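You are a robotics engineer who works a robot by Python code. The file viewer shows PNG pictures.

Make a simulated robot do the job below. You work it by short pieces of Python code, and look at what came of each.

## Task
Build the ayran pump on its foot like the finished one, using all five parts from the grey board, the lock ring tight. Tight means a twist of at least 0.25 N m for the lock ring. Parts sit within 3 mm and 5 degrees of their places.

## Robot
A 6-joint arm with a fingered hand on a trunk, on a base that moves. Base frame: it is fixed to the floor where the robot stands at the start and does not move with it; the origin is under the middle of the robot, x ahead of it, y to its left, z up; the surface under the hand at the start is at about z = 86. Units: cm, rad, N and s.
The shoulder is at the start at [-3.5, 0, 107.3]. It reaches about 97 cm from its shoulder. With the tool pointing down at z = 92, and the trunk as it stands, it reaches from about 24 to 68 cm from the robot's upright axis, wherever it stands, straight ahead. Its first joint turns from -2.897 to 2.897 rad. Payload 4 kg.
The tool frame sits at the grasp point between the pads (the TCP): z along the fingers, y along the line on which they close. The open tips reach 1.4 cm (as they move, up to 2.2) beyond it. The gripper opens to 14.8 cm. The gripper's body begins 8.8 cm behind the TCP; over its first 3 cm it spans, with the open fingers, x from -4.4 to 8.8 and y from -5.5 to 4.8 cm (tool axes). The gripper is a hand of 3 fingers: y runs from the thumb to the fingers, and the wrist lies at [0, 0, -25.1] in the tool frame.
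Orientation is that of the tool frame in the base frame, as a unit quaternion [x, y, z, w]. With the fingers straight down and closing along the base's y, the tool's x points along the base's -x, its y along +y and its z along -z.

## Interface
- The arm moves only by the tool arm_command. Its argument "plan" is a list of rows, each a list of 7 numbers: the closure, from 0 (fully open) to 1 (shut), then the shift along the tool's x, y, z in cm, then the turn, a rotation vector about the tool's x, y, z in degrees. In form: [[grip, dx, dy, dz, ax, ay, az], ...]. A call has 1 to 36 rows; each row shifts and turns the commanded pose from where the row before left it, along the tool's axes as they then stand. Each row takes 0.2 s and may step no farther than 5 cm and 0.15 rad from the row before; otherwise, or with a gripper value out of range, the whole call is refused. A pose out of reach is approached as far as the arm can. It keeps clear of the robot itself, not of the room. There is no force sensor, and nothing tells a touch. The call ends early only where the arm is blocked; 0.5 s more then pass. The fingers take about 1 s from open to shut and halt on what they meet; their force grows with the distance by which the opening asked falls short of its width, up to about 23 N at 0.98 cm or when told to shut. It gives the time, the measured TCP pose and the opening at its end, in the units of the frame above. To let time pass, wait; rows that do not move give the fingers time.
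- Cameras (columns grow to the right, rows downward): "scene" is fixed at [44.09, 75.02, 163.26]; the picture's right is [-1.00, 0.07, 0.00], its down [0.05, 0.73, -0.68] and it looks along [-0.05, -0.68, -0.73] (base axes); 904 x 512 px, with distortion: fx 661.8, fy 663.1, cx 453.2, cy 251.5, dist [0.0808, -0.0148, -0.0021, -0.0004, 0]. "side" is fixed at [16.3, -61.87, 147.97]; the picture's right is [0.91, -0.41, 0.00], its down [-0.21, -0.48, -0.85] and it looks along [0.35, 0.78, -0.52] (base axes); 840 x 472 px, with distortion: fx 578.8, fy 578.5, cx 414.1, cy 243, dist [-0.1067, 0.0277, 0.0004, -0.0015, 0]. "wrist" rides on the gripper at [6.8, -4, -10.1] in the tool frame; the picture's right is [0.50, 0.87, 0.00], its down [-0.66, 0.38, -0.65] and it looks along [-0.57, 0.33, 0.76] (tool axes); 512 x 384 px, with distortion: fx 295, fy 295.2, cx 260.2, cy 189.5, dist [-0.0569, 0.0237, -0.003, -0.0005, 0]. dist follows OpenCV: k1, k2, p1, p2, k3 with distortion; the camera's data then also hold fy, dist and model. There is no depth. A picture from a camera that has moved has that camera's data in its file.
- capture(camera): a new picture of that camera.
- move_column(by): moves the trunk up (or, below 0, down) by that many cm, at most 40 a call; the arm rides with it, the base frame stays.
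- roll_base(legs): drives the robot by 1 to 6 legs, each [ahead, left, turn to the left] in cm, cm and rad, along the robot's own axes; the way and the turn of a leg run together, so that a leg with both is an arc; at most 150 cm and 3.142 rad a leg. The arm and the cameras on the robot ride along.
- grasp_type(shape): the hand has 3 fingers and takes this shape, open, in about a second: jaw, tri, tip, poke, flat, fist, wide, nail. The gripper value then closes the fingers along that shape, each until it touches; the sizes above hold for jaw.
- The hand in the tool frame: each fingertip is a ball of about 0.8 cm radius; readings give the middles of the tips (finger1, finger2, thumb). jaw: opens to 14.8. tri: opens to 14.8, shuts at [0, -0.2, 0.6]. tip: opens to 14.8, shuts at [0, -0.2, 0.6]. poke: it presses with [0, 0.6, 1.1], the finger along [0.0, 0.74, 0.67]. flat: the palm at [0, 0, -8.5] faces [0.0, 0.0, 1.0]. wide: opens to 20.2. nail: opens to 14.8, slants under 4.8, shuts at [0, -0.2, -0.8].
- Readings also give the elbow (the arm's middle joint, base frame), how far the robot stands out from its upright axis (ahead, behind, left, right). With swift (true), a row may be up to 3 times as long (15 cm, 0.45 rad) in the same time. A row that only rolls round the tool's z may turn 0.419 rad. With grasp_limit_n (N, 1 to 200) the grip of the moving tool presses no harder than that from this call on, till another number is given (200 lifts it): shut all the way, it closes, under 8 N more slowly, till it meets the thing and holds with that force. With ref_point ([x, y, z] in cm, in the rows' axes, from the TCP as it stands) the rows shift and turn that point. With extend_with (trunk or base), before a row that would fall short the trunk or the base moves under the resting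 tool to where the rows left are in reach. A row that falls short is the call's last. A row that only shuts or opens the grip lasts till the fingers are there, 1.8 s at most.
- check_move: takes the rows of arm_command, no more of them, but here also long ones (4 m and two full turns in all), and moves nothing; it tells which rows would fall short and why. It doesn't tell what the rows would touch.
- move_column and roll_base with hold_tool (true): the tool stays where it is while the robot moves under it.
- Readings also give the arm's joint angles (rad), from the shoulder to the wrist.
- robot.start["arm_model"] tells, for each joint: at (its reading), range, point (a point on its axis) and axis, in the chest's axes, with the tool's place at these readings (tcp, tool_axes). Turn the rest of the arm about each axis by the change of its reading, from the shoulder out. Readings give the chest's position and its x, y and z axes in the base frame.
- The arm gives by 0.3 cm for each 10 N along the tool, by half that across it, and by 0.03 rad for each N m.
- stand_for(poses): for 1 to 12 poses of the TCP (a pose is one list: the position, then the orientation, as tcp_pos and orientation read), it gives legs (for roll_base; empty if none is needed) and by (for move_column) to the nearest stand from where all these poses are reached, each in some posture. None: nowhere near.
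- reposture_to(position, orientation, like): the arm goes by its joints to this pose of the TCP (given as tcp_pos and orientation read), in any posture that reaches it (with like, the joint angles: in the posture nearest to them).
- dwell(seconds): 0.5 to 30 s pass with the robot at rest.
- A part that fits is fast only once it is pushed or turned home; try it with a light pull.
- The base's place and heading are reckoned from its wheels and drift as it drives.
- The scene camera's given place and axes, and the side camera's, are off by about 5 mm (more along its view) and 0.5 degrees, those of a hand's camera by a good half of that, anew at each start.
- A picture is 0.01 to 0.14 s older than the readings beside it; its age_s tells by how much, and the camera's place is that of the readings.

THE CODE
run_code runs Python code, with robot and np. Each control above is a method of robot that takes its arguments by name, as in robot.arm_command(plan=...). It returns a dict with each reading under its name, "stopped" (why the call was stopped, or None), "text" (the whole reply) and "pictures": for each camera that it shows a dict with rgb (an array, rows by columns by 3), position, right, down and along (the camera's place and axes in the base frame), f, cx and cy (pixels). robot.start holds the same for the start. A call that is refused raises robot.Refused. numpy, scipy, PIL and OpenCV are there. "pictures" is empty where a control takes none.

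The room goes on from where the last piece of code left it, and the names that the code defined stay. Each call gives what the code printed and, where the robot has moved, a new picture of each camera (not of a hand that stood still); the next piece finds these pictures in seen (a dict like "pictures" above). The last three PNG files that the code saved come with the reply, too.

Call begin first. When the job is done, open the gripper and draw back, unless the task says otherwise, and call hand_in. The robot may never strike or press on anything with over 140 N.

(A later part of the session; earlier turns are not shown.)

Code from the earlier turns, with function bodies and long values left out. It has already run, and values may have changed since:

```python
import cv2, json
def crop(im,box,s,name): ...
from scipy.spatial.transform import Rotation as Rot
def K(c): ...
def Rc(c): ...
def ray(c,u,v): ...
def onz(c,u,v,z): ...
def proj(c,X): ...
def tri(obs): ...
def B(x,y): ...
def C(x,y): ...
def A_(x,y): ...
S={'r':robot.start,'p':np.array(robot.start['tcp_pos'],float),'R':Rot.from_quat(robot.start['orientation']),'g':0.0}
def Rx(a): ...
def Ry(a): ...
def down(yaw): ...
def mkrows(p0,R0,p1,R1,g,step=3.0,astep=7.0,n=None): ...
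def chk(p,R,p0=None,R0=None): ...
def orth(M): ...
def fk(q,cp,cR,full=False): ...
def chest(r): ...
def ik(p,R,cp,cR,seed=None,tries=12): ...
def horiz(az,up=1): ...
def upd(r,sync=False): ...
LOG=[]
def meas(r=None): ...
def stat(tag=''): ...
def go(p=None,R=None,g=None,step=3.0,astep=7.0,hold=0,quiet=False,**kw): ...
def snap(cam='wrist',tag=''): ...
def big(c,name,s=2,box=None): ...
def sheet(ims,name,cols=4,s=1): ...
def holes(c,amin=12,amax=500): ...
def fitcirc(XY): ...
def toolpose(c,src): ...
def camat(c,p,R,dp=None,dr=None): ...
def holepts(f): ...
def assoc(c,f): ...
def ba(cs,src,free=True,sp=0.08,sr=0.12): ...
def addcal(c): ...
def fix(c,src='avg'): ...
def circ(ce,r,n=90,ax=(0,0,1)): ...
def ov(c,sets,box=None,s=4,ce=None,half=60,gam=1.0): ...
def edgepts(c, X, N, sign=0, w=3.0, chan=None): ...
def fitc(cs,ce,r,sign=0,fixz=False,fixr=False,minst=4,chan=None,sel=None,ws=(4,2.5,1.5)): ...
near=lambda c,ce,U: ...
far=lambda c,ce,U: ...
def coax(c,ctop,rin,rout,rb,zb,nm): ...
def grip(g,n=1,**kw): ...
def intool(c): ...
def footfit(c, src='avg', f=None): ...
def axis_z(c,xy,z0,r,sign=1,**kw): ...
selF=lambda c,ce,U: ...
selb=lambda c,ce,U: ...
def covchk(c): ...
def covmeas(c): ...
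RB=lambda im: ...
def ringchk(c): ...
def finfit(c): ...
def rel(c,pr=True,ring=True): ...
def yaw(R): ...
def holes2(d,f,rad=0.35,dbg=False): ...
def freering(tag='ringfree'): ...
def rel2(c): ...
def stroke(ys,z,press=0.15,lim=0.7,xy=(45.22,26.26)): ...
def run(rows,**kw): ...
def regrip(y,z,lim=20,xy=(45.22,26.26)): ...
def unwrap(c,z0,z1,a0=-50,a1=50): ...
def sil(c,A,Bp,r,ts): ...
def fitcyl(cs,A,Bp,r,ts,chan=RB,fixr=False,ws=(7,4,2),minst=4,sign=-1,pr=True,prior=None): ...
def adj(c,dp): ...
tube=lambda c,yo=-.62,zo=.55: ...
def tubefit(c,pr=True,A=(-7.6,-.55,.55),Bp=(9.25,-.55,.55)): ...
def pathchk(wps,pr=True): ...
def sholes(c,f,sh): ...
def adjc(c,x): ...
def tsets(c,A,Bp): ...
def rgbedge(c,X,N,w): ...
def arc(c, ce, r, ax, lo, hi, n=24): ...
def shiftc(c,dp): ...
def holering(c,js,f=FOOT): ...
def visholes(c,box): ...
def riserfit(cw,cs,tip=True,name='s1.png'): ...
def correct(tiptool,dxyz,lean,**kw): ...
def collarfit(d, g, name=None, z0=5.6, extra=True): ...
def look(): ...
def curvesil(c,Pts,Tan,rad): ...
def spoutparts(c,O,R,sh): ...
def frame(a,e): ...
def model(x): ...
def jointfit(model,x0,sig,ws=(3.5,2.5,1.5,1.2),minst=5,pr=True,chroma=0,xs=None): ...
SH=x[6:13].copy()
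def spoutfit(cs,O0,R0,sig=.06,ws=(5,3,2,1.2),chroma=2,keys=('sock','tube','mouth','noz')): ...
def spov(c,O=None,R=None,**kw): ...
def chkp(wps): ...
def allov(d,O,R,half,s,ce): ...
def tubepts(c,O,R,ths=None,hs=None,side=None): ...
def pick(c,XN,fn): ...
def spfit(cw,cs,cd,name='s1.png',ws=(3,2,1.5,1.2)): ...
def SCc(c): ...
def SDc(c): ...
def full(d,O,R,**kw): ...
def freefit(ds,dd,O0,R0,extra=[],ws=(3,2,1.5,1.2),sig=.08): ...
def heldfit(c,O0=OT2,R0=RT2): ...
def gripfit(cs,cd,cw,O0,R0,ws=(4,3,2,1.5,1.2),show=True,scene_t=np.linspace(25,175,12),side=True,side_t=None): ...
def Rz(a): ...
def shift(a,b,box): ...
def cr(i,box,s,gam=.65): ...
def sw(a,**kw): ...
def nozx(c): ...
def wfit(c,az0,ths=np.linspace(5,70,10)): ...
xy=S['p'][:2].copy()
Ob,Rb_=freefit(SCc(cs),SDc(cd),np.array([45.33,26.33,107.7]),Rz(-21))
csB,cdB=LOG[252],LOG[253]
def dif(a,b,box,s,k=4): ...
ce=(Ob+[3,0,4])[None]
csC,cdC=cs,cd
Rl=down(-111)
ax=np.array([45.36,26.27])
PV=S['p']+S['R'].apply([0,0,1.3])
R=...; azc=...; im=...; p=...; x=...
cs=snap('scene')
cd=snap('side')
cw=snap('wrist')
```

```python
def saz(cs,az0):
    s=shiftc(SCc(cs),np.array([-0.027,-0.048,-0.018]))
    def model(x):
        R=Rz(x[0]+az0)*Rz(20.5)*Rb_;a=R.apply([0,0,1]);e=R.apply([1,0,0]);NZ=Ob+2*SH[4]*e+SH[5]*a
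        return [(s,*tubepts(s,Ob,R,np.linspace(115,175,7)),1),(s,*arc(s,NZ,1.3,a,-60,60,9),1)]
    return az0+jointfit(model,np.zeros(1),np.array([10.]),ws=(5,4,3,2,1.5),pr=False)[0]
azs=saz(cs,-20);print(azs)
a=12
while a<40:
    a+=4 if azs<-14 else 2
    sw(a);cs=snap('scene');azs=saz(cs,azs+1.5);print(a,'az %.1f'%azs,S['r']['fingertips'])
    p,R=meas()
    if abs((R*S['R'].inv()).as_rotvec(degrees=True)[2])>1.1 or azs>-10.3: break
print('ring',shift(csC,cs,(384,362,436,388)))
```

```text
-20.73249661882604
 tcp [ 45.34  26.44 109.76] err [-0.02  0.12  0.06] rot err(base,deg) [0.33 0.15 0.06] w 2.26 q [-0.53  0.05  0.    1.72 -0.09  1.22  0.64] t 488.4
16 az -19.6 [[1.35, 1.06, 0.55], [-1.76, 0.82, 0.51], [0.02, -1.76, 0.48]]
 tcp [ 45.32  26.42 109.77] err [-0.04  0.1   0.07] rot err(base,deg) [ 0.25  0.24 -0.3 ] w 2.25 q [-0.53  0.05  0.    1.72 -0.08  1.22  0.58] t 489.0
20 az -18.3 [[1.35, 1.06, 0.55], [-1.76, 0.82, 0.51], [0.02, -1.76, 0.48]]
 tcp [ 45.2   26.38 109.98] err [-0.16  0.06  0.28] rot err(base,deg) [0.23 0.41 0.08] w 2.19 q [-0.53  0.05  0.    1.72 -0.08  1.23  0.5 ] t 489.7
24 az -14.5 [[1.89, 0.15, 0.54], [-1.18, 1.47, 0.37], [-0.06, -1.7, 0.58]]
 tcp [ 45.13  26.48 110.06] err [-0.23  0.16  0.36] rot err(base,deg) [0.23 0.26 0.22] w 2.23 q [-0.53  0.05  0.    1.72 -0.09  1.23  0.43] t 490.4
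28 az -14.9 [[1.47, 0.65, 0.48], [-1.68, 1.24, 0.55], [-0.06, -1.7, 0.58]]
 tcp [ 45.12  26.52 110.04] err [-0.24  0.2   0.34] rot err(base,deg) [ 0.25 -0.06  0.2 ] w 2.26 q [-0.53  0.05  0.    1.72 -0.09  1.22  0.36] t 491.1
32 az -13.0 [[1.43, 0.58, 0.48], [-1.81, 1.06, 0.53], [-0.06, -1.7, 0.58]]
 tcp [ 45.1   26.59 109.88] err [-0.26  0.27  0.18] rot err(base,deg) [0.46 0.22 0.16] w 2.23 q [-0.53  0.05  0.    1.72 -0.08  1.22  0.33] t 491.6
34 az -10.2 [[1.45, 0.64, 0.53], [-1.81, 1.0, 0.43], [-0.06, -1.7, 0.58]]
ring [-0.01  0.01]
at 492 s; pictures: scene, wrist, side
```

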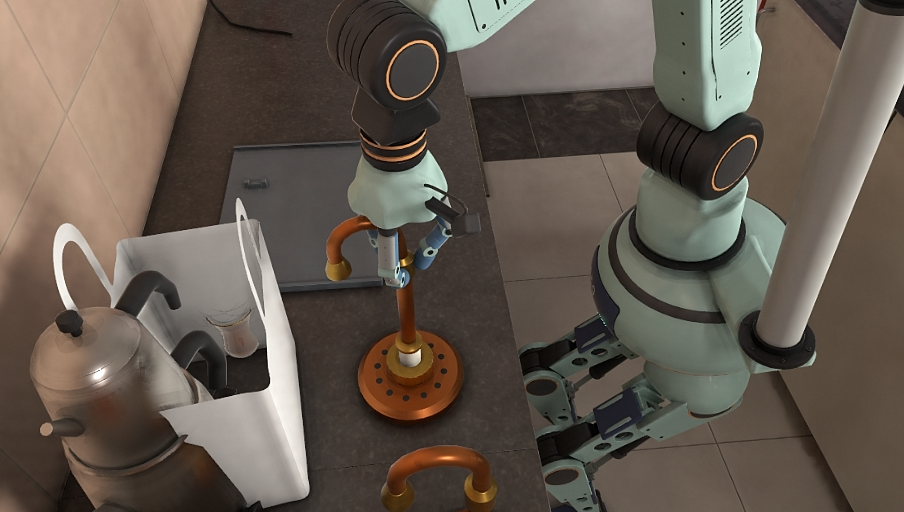

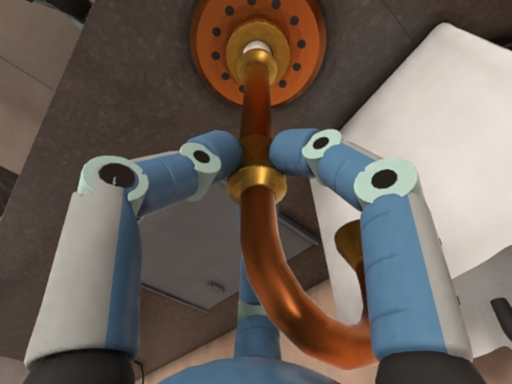

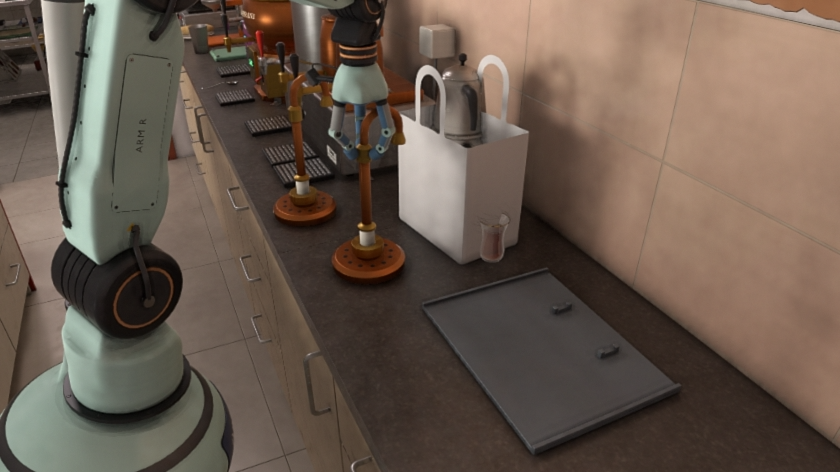

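```python
cs=snap('scene');cd=snap('side');cw=snap('wrist')
O14,R14=gripfit(cs,cd,cw,np.array([45.35,26.25,107.7]),Rz(8),scene_t=np.linspace(95,175,9),side=False,ws=(6,5,4,3,2,1.5,1.2))
L=[c for c in LOG[-12:] if c['cam']=='scene']
sheet([ov(c,[],box=(310,190,440,300),s=3,gam=.8) for c in L[:8]],'b.png',4)
print('ring',shift(csC,cs,(384,362,436,388)),'collar',shift(csC,cs,(394,326,426,352)))
```

```text
fit [0.03, 0.049, 0.151, -0.38, 3.028, 1.377, -0.052, -0.017, -0.03, -0.059, 0.024, -0.0, 0.173, -0.067, 0.02]
 sd [0.03, 0.04, 0.09, 0.29, 0.32, 0.91, 0.01, 0.07, 0.08, 0.03, 0.08, 0.08, 0.04, 0.04, 0.07]
 resid [(18, 0.21), (9, -0.1), (13, -0.2), (15, -0.27), (6, -0.31), (13, -0.21), (7, 0.03), (8, 0.22)]
mouth [ 45.38  26.3  107.85] lean [3.02 0.42] nozzle az 9.4
ring [ 0.01 -0.02] collar [-0.12  0.03]
at 492 s; pictures: a.png, b.png
```

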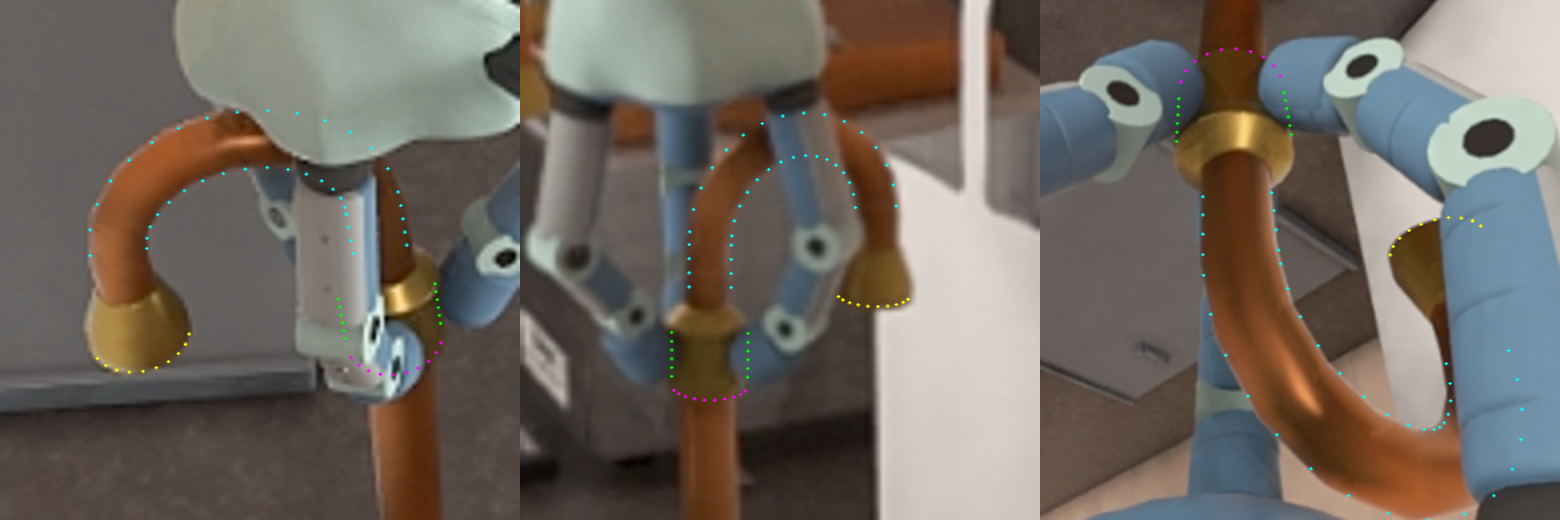

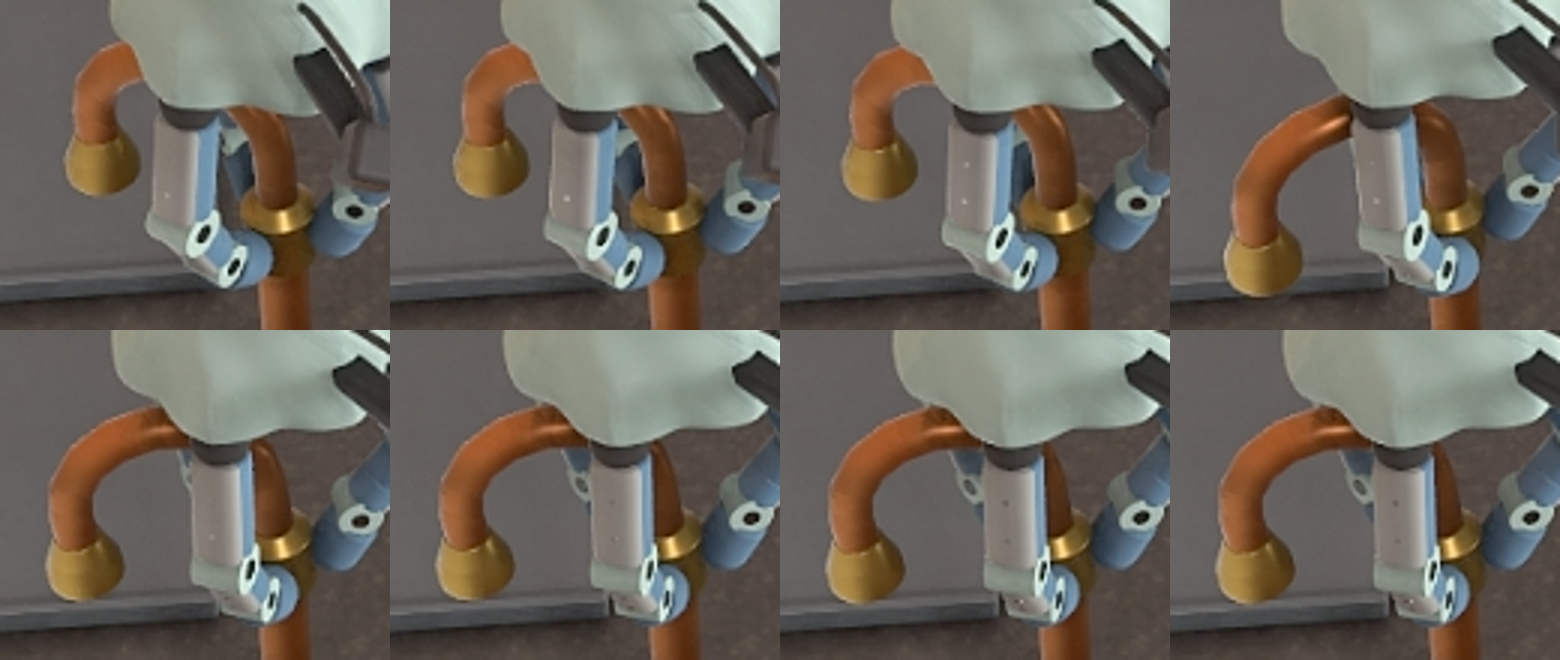

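```python
grip(1.0,1,grasp_limit_n=14)
go(S['p']+[0,0,0.1],quiet=True)
PV=PV+[0,0,.1]
sw(15)
correct([0,0,1.3],[0,0,0],[2.6,-0.4],astep=1.5,hold=1)
cs=snap('scene');cd=snap('side');cw=snap('wrist')
O15,R15=gripfit(cs,cd,cw,np.array([45.35,26.25,107.8]),Rz(-8),scene_t=np.linspace(95,175,9),side=True,side_t=np.linspace(95,170,7),ws=(5,4,3,2,1.5,1.2))
print(S['p'],S['r']['fingertips'])
```

```text
g 1.0 w 2.23 [[1.31, 0.86, 0.44], [-1.9, 0.97, 0.6], [-0.06, -1.7, 0.58]]
 tcp [ 45.29  26.56 109.92] err [-0.07  0.24  0.12] rot err(base,deg) [0.5  0.3  0.41] w 2.28 q [-0.53  0.05  0.    1.72 -0.08  1.23  0.65] t 494.0
 tcp [ 45.26  26.55 109.96] err [-0.04  0.22  0.16] rot err(base,deg) [0.11 0.18 0.  ] w 2.29 q [-0.56  0.03  0.    1.75 -0.12  1.19  0.7 ] t 494.8
fit [-0.033, -0.092, 0.092, 0.334, 2.136, -5.39, -0.027, 0.018, -0.048, -0.06, 0.039, 0.007, 0.08, -0.152, 0.043]
 sd [0.03, 0.04, 0.07, 0.29, 0.3, 0.55, 0.01, 0.07, 0.08, 0.03, 0.09, 0.06, 0.02, 0.05, 0.07]
 resid [(13, 0.07), (9, -0.22), (6, -0.12), (13, 0.22), (13, -0.2), (14, -0.23), (6, -0.51), (14, -0.1), (6, 0.15), (9, -0.35)]
mouth [ 45.32  26.16 107.89] lean [ 2.12 -0.43] nozzle az -13.4
[ 45.3   26.33 109.8 ] [[1.25, 0.89, 0.49], [-1.93, 1.04, 0.58], [-0.07, -1.64, 0.49]]
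at 495 s; pictures: scene, wrist, side, a.png
```

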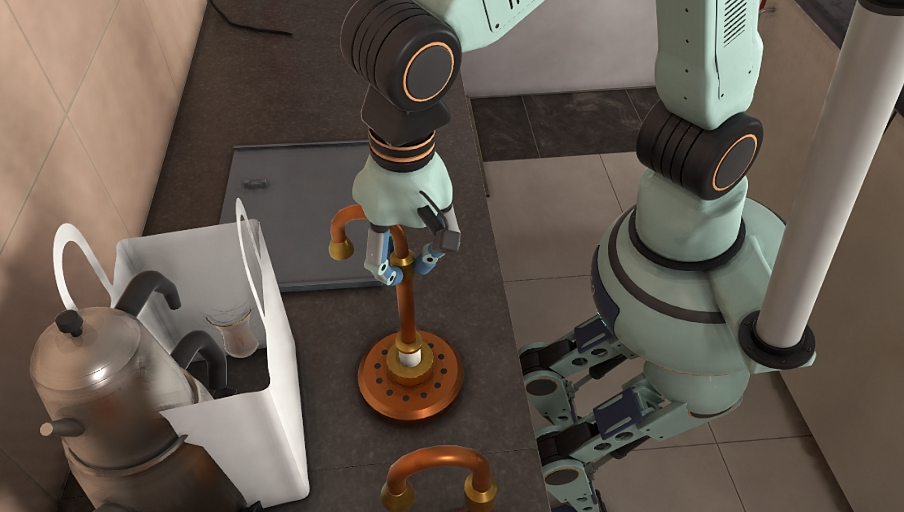

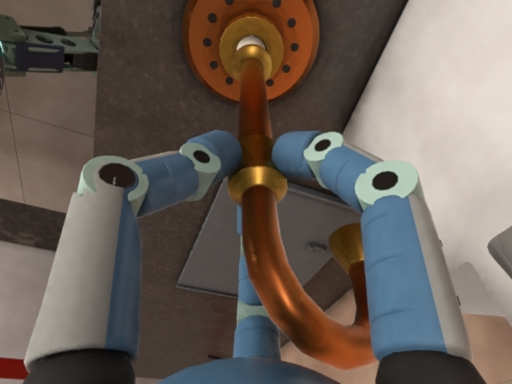

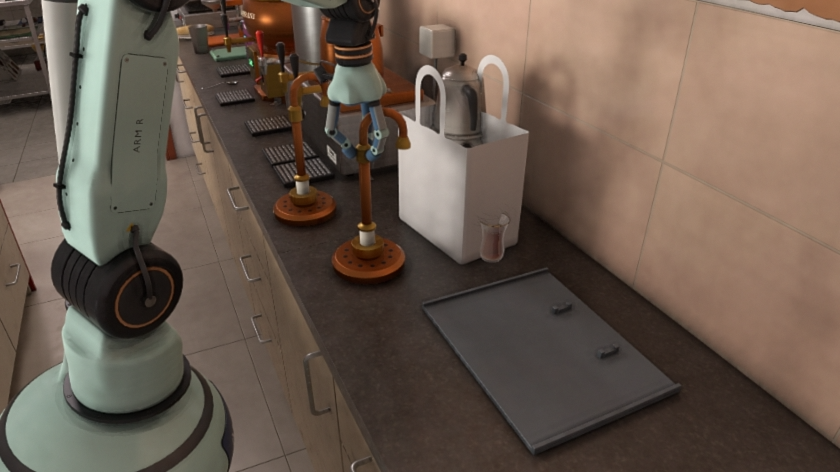

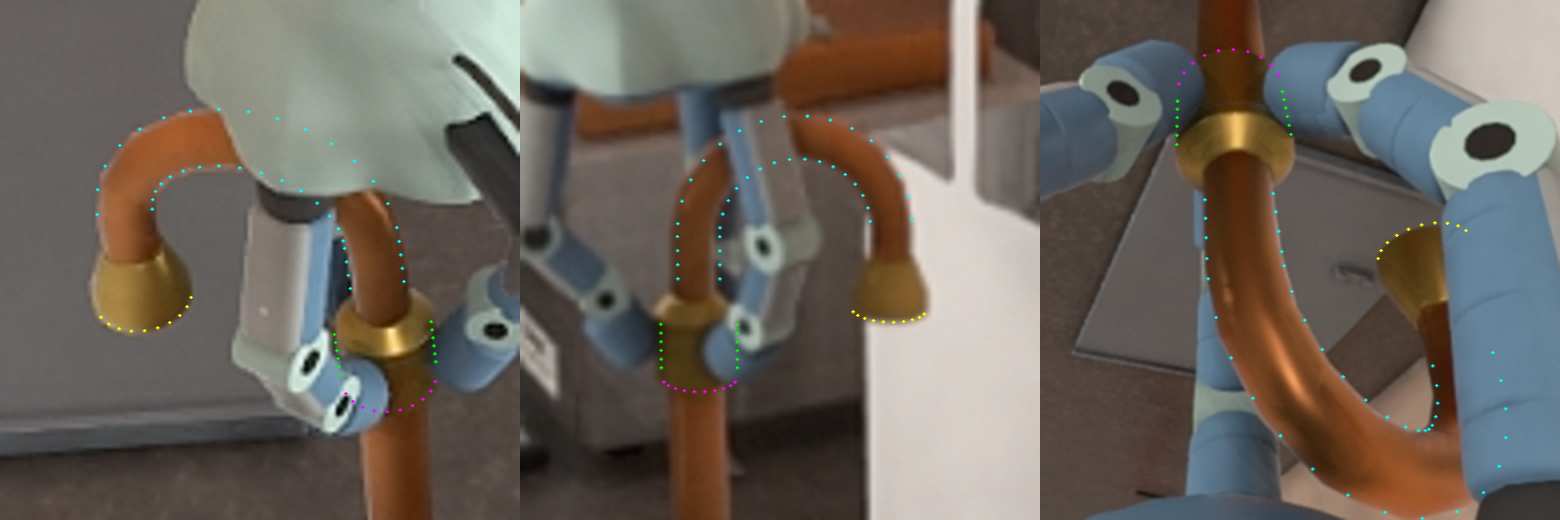

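```python
PV=S['p']+S['R'].apply([0,0,1.3]);RS=S['R']
sw(4.5,quiet=True)
go(S['p']+[0,-0.1,-0.15],quiet=True)
grip(0.8,1);grip(0.7,1)
Rl=Rot.from_rotvec([0.4,3.0,0],degrees=True)*down(-99)
pl=np.array([45.36,26.17,108.35])-Rl.apply([0,0,1.3])
go(pl,Rl,astep=2.5,hold=1)
cs=snap('scene');cd=snap('side');cw=snap('wrist')
O16,R16=gripfit(cs,cd,cw,np.array([45.3,26.28,107.78]),Rot.from_rotvec([0.4,3.5,0],degrees=True)*Rz(-9),scene_t=np.linspace(95,175,9),side=True,side_t=np.linspace(95,170,7),ws=(5,4,3,2,1.5,1.2))
```

```text
g 0.8 w 2.82 [[1.67, 0.93, 0.48], [-1.89, 1.16, 0.61], [-0.02, -1.95, 0.48]]
g 0.7 w 4.54 [[2.61, 1.54, 0.48], [-2.65, 1.45, 0.65], [-0.07, -2.98, 0.61]]
 tcp [ 45.27  26.31 109.77] err [-0.16  0.15  0.12] rot err(base,deg) [0.17 0.04 0.07] w 4.44 q [-0.51  0.08  0.    1.69 -0.05  1.27  0.68] t 499.7
fit [0.012, -0.101, -0.024, 0.206, -0.546, -1.031, -0.034, -0.076, 0.028, -0.059, 0.046, 0.015, 0.084, -0.228, -0.048]
 sd [0.02, 0.05, 0.07, 0.32, 0.26, 0.64, 0.01, 0.1, 0.07, 0.04, 0.09, 0.07, 0.02, 0.06, 0.07]
 resid [(15, 0.38), (9, -0.19), (6, -0.02), (12, 0.38), (13, -0.21), (14, -0.23), (6, -0.13), (14, -0.19), (7, 0.01), (6, -0.0)]
mouth [ 45.31  26.18 107.76] lean [ 2.94 -0.66] nozzle az -10.0
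at 500 s; pictures: scene, wrist, side, a.png
```

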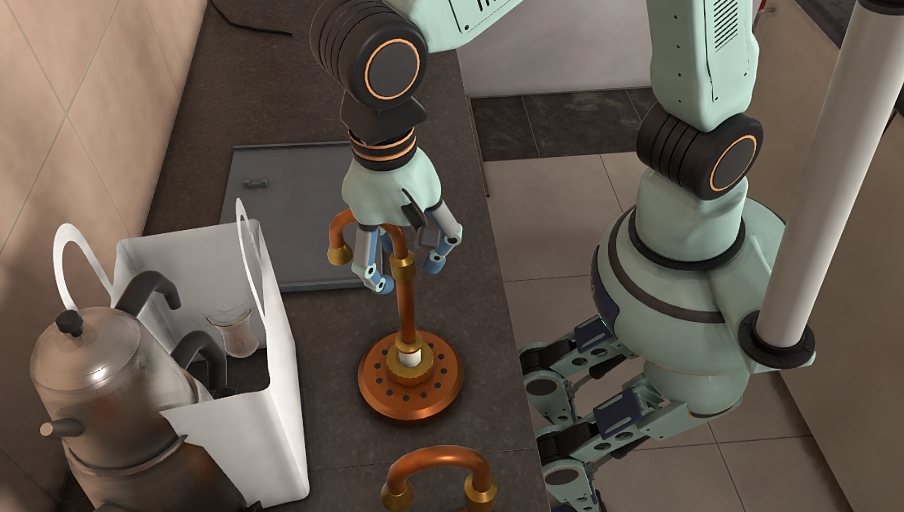

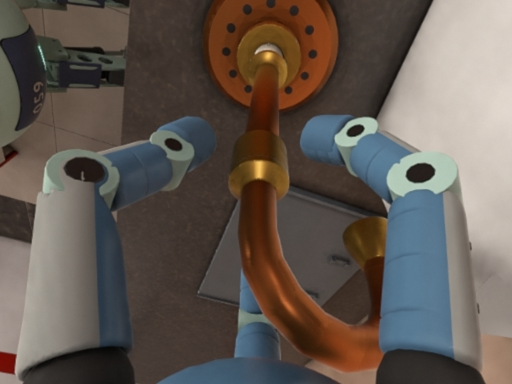

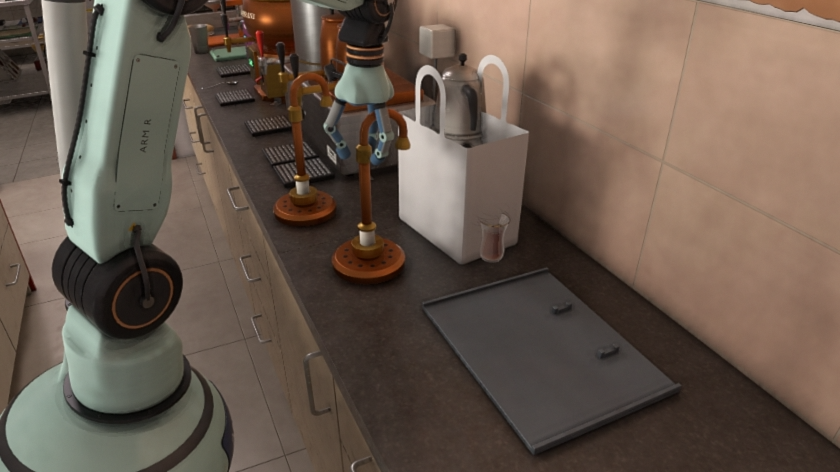

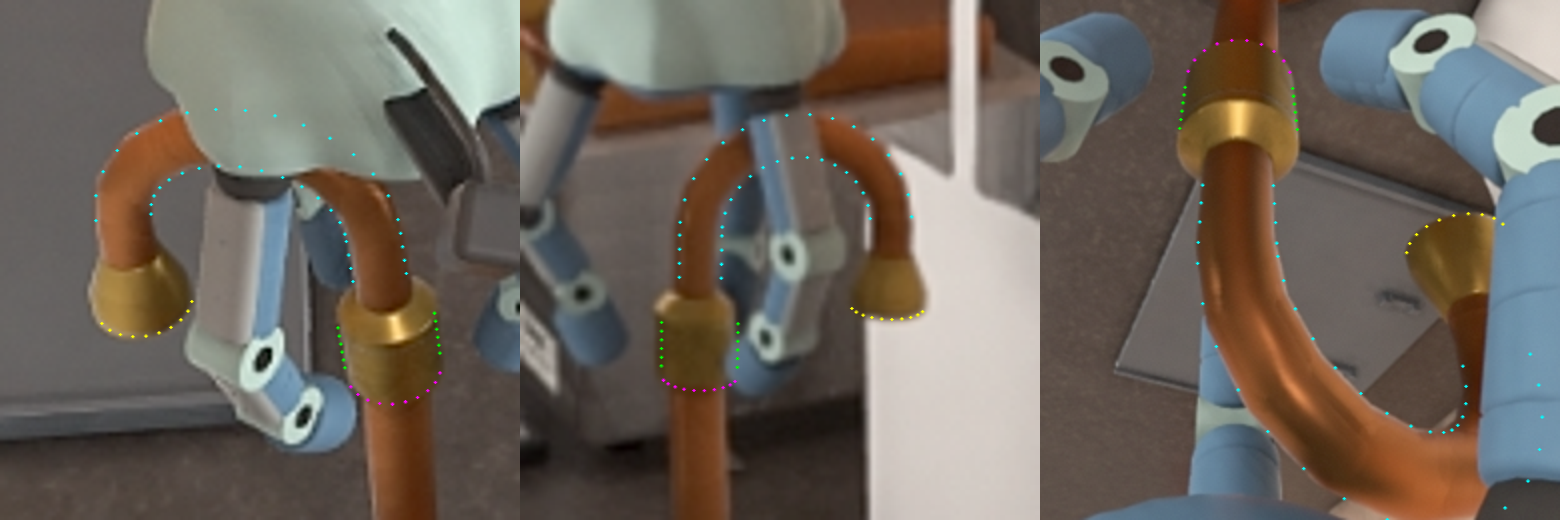

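```python
grip(1.0,1,grasp_limit_n=5);grip(1.0,1,grasp_limit_n=14)
correct([0,0,1.3],[0.02,0,-0.05],[3.0,-0.4],astep=1.5,hold=1)
go([S['p'][0],S['p'][1],109.25],hold=1)
correct([0,0,1.3],[0,0,0],[1.3,-0.15],astep=1.5,hold=3)
cs=snap('scene');cd=snap('side');cw=snap('wrist')
O17,R17=gripfit(cs,cd,cw,np.array([45.35,26.25,107.65]),Rz(-9),scene_t=np.linspace(95,175,9),side=True,side_t=np.linspace(95,170,7))
print(S['p'],S['r']['fingertips'])
```

```text
g 1.0 w 2.29 [[1.65, 0.94, 0.6], [-1.67, 0.95, 0.64], [-0.03, -1.9, 0.59]]
g 1.0 w 2.16 [[1.6, 0.95, 0.63], [-1.67, 0.95, 0.64], [0.08, -1.79, 0.67]]
 tcp [ 45.31  26.22 109.64] err [-0.07  0.05  0.04] rot err(base,deg) [0.11 0.4  0.24] w 2.29 q [-0.53  0.05  0.    1.72 -0.09  1.23  0.71] t 502.7
 tcp [ 45.29  26.24 109.6 ] err [-0.09  0.07  0.35] rot err(base,deg) [0.01 0.16 0.24] w 2.32 q [-0.53  0.05  0.    1.72 -0.09  1.22  0.71] t 503.5
 tcp [ 45.24  26.28 109.59] err [-0.11  0.11  0.34] rot err(base,deg) [ 0.12 -0.08  0.08] w 2.37 q [-0.54  0.04  0.    1.75 -0.11  1.19  0.73] t 504.4
fit [0.043, -0.105, 0.013, -0.917, -0.158, -5.203, -0.038, -0.086, 0.046, -0.042, 0.03, 0.001, 0.113, -0.158, -0.042]
 sd [0.02, 0.04, 0.06, 0.27, 0.26, 0.52, 0.01, 0.1, 0.08, 0.03, 0.08, 0.06, 0.02, 0.05, 0.07]
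 resid [(13, 0.18), (9, -0.0), (6, -0.12), (13, 0.22), (13, -0.21), (13, -0.25), (6, -0.37), (13, 0.09), (7, 0.03), (9, -0.27)]
mouth [ 45.39  26.14 107.66] lean [-0.12  0.92] nozzle az -14.2
[ 45.35  26.17 109.25] [[1.62, 0.9, 0.5], [-1.62, 0.95, 0.5], [-0.02, -1.73, 0.45]]
at 504 s; pictures: scene, wrist, side, a.png
```

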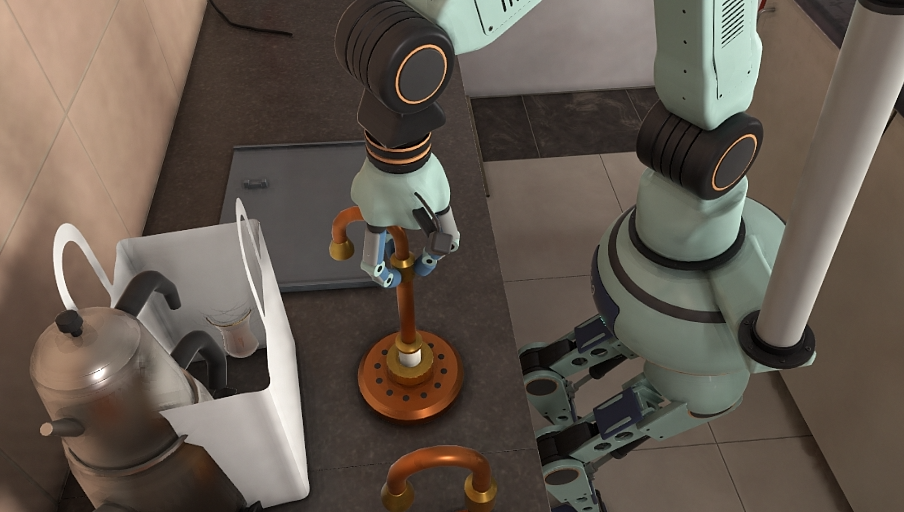

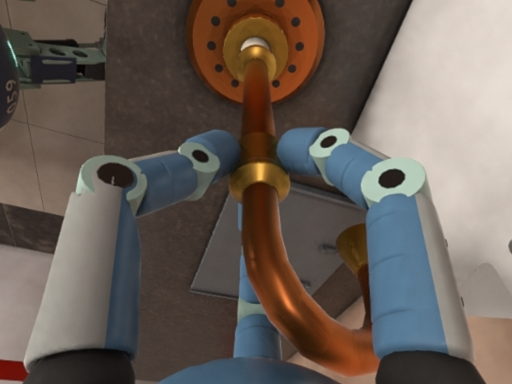

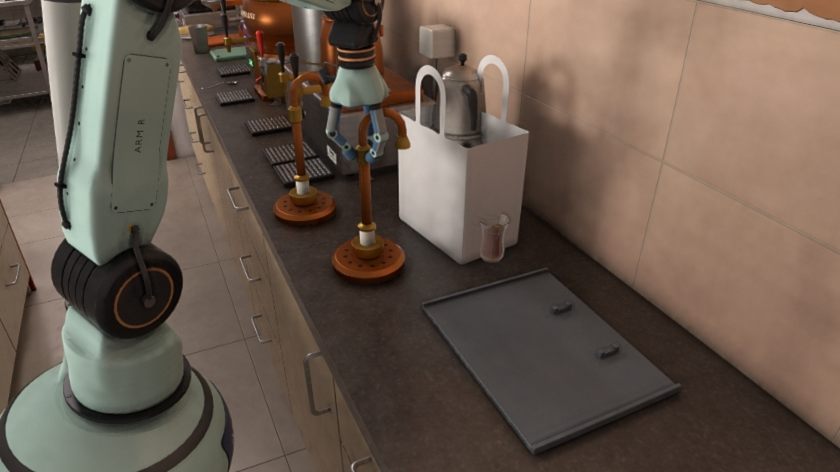

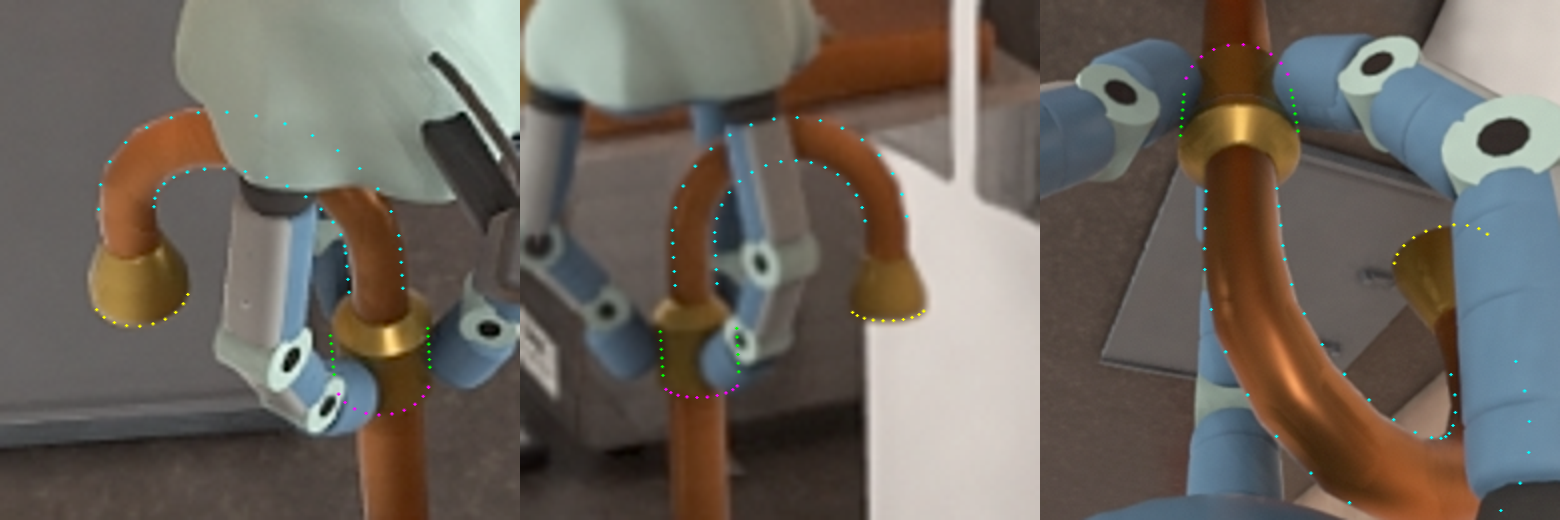

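```python
PV=S['p']+S['R'].apply([0,0,1.3]);RS=S['R']
azs=saz(cs,-14);print(azs)
sw(5,hold=1);cs=snap('scene');azs=saz(cs,azs+2);print('az %.1f'%azs,S['r']['fingertips'])
sheet([ov(c,[],box=(310,190,440,300),s=5,gam=.8) for c in (LOG[-4],cs)],'b.png',2)
```

```text
-13.559744185234102
 tcp [ 45.36  26.41 109.49] err [0.01 0.24 0.24] rot err(base,deg) [ 0.23 -0.08  0.03] w 2.37 q [-0.54  0.04  0.    1.75 -0.1   1.19  0.64] t 505.2
az -13.5 [[1.57, 1.01, 0.55], [-1.68, 0.91, 0.51], [-0.02, -1.73, 0.45]]
at 505 s; pictures: scene, wrist, side, b.png
```

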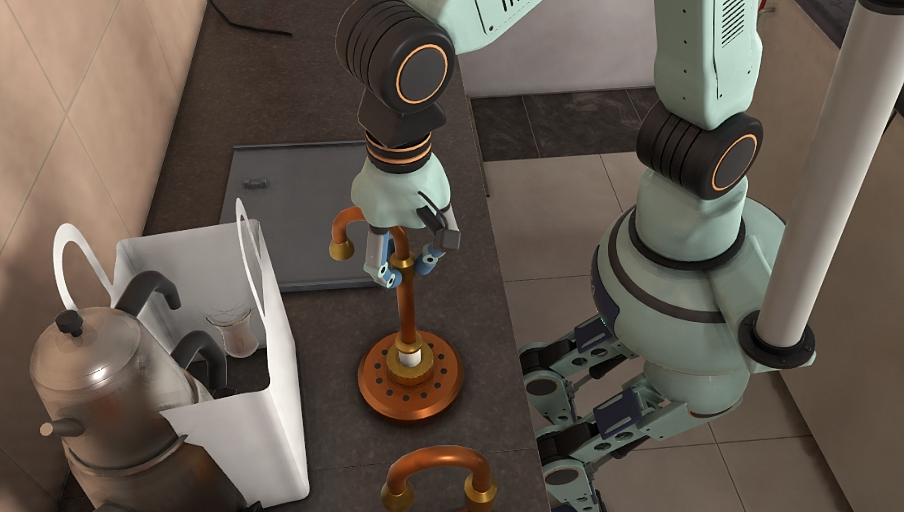

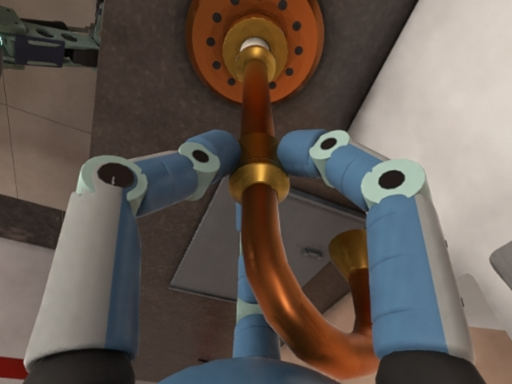

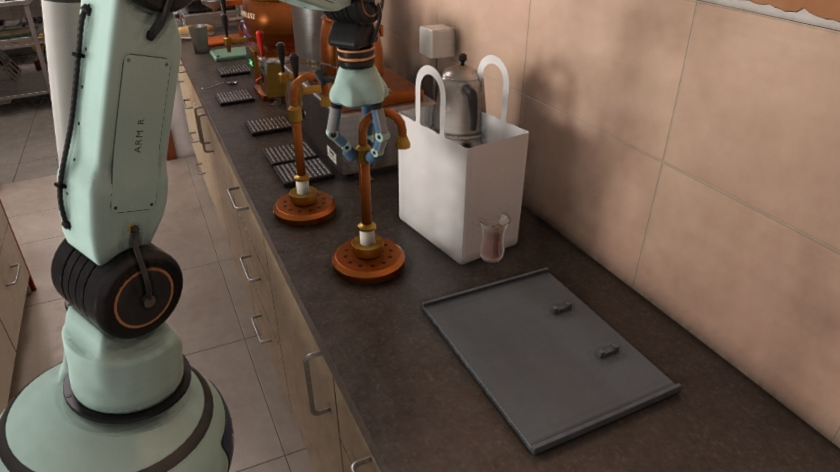

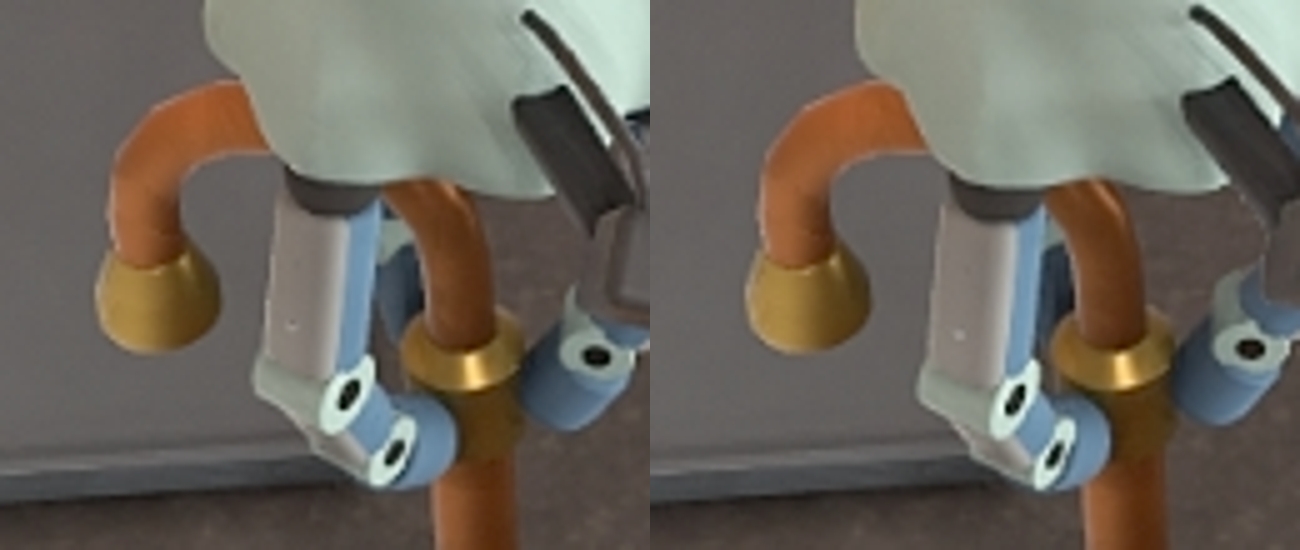

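```python
csD=cs;xy=S['p'][:2].copy();ims=[]
for z in (109.5,109.65,109.8,109.9,110.0,110.1):
    go([*xy,z],hold=1);cs=snap('scene');d=shift(csD,cs,(326,208,356,266));h=shift(csD,cs,(350,130,450,200));so=shift(csD,cs,(394,248,414,266))
    print(z,'nozzle',d,'socket',so,'hand',h,'collar',shift(csD,cs,(394,326,426,352)));ims.append(ov(cs,[],box=(310,190,440,300),s=3,gam=.8))
    if np.abs(d).max()>1.2 or so[1]<-1: break
sheet(ims,'b.png',4)
cd=snap('side');cw=snap('wrist')
O18,R18=gripfit(cs,cd,cw,np.array([45.35,26.25,107.8]),Rz(-9),scene_t=np.linspace(95,175,9),side=True,side_t=np.linspace(95,170,7),ws=(5,4,3,2,1.5,1.2))
```

```text
tcp [ 45.37  26.41 109.54] err [0.02 0.24 0.04] rot err(base,deg) [0.15 0.01 0.03] w 2.33 q [-0.54  0.04  0.    1.75 -0.1   1.19  0.64] t 505.9
109.5 nozzle [-0.34  0.86] socket [ 0.07 -0.04] hand [-0.32 -0.44] collar [ 0.01 -0.01]
 tcp [ 45.28  26.34 109.64] err [-0.07  0.17 -0.01] rot err(base,deg) [0.15 0.01 0.19] w 2.3 q [-0.54  0.04  0.    1.74 -0.1   1.2   0.64] t 507.1
109.65 nozzle [-0.93  2.25] socket [-0.06  0.02] hand [-0.77 -1.06] collar [ 0.04 -0.03]
fit [0.019, -0.051, -0.084, -0.613, 0.273, -1.625, -0.024, 0.006, -0.025, -0.05, 0.059, 0.041, 0.123, -0.253, -0.007]
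 sd [0.02, 0.04, 0.07, 0.27, 0.26, 0.56, 0.01, 0.07, 0.07, 0.04, 0.1, 0.07, 0.02, 0.05, 0.06]
 resid [(14, 0.36), (9, -0.2), (6, -0.17), (12, 0.19), (13, -0.21), (13, -0.17), (6, -0.31), (12, -0.21), (8, 0.09), (9, -0.12)]
mouth [ 45.37  26.2  107.72] lean [0.28 0.61] nozzle az -10.6
at 507 s; pictures: scene, wrist, side, b.png, a.png
```

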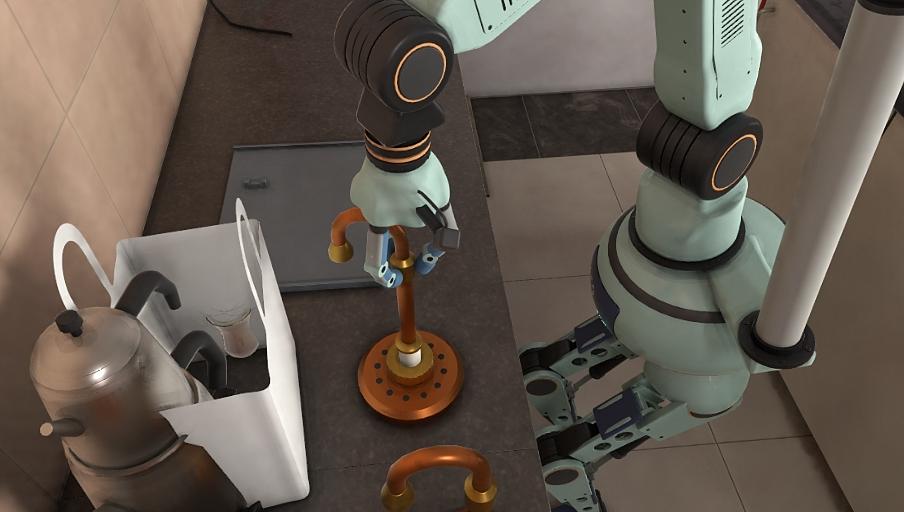

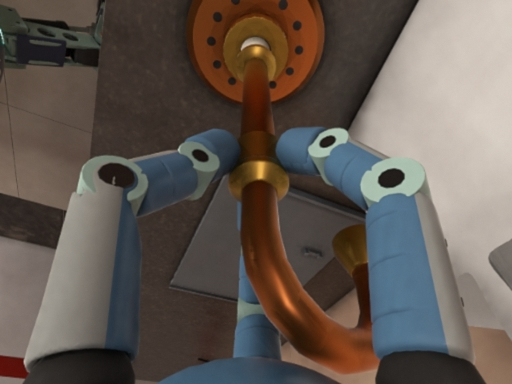

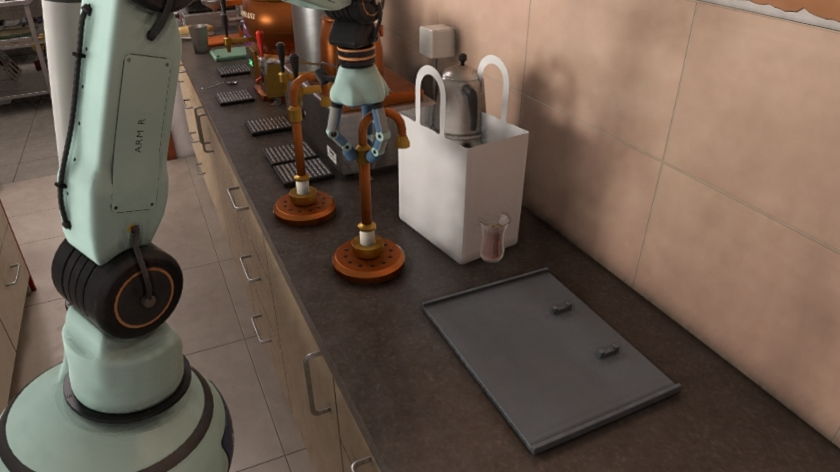

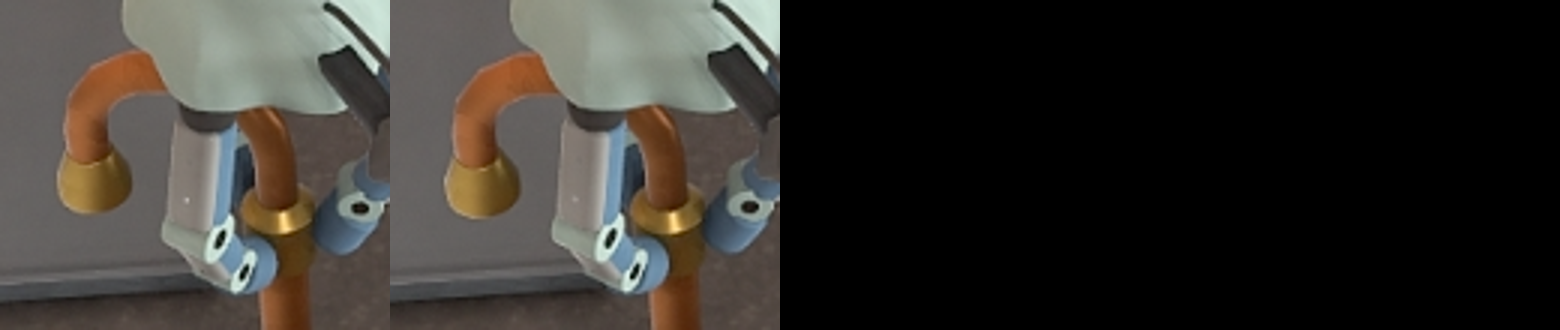

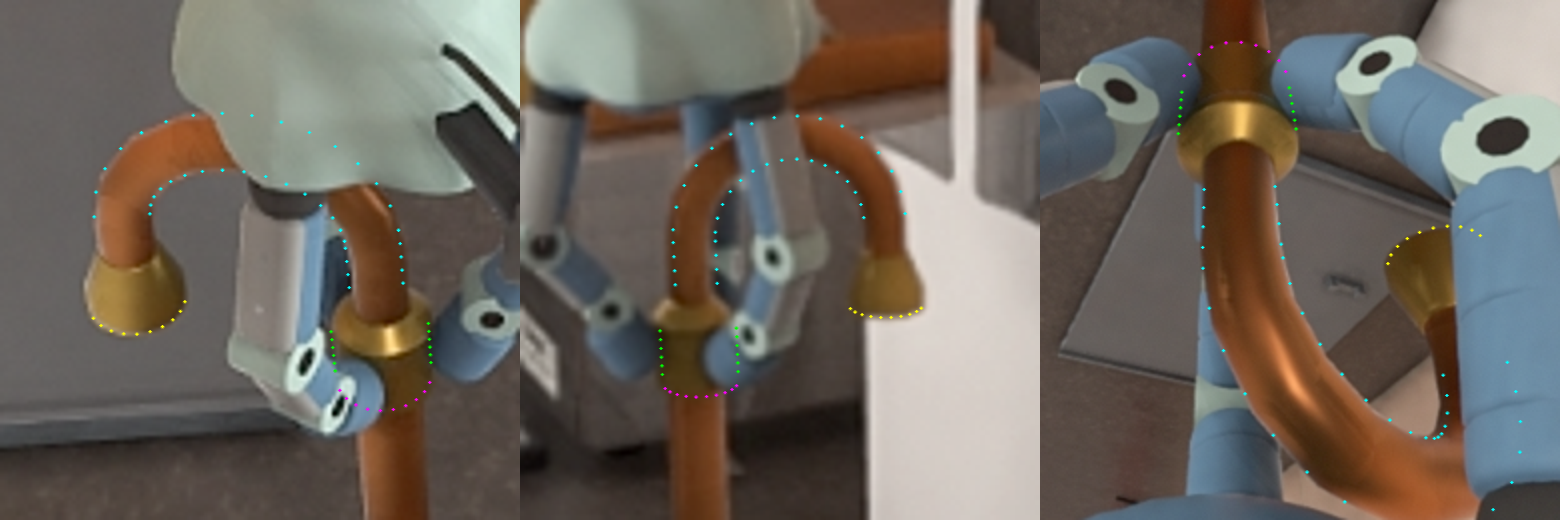

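```python
PV=S['p']+S['R'].apply([0,0,1.3]);RS=S['R']
sw(1.5,hold=1);cs=snap('scene');azs=saz(cs,-10);print('az %.1f'%azs)
xy=S['p'][:2].copy()
go([*xy,109.35],hold=0);go([*xy,109.1],hold=3)
cs=snap('scene');azs=saz(cs,azs);print('az %.1f'%azs);csE=cs
go([*xy,109.25],hold=1)
grip(0.8,1);grip(0.62,1);stat()
cs=snap('scene');cd=snap('side');cw=snap('wrist')
print('nozzle',shift(csE,cs,(326,208,346,266)))
O19,R19=gripfit(cs,cd,cw,np.array([45.35,26.25,107.68]),Rz(-9),scene_t=np.linspace(95,175,9),side=True,side_t=np.linspace(95,170,7),ws=(5,4,3,2,1.5,1.2))
```

```text
tcp [ 45.29  26.34 109.65] err [-0.06  0.17  0.  ] rot err(base,deg) [ 0.14  0.17 -0.01] w 2.29 q [-0.54  0.04  0.    1.74 -0.1   1.2   0.61] t 507.9
az -10.2
 tcp [ 45.28  26.33 109.63] err [-0.07  0.16  0.28] rot err(base,deg) [ 0.14  0.17 -0.01] w 2.26 q [-0.54  0.04  0.    1.74 -0.1   1.19  0.61] t 509.0
 tcp [ 45.3   26.36 109.54] err [-0.05  0.19  0.44] rot err(base,deg) [0.3  0.01 0.07] w 2.31 q [-0.54  0.04  0.    1.75 -0.1   1.19  0.61] t 509.9
az -9.5
 tcp [ 45.3   26.35 109.56] err [-0.05  0.18  0.31] rot err(base,deg) [0.3  0.01 0.07] w 2.31 q [-0.54  0.04  0.    1.75 -0.1   1.19  0.61] t 510.4
g 0.8 w 2.78 [[2.0, 0.99, 0.64], [-1.75, 1.11, 0.48], [-0.02, -2.06, 0.63]]
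g 0.62 w 5.58 [[3.11, 1.8, 0.6], [-3.07, 1.84, 0.55], [0.0, -3.62, 0.52]]
 tcp [ 45.2   26.39 109.28] err [-0.15  0.22  0.03] rot err(base,deg) [0.22 0.09 0.07] w 5.58 q [-0.54  0.04  0.    1.75 -0.1   1.19  0.61] t 512.0
nozzle [-0.13  0.13]
fit [0.027, -0.026, 0.019, -0.291, 0.428, 0.253, -0.028, 0.009, -0.03, -0.046, 0.045, 0.013, 0.191, -0.154, 0.018]
 sd [0.02, 0.04, 0.06, 0.26, 0.25, 0.54, 0.01, 0.07, 0.07, 0.04, 0.09, 0.06, 0.02, 0.04, 0.06]
 resid [(15, 0.28), (9, -0.21), (6, -0.08), (12, 0.3), (12, -0.17), (14, -0.3), (6, -0.41), (13, -0.19), (8, 0.11), (8, -0.13)]
mouth [ 45.38  26.22 107.7 ] lean [0.43 0.29] nozzle az -8.7
at 512 s; pictures: scene, wrist, side, a.png
```

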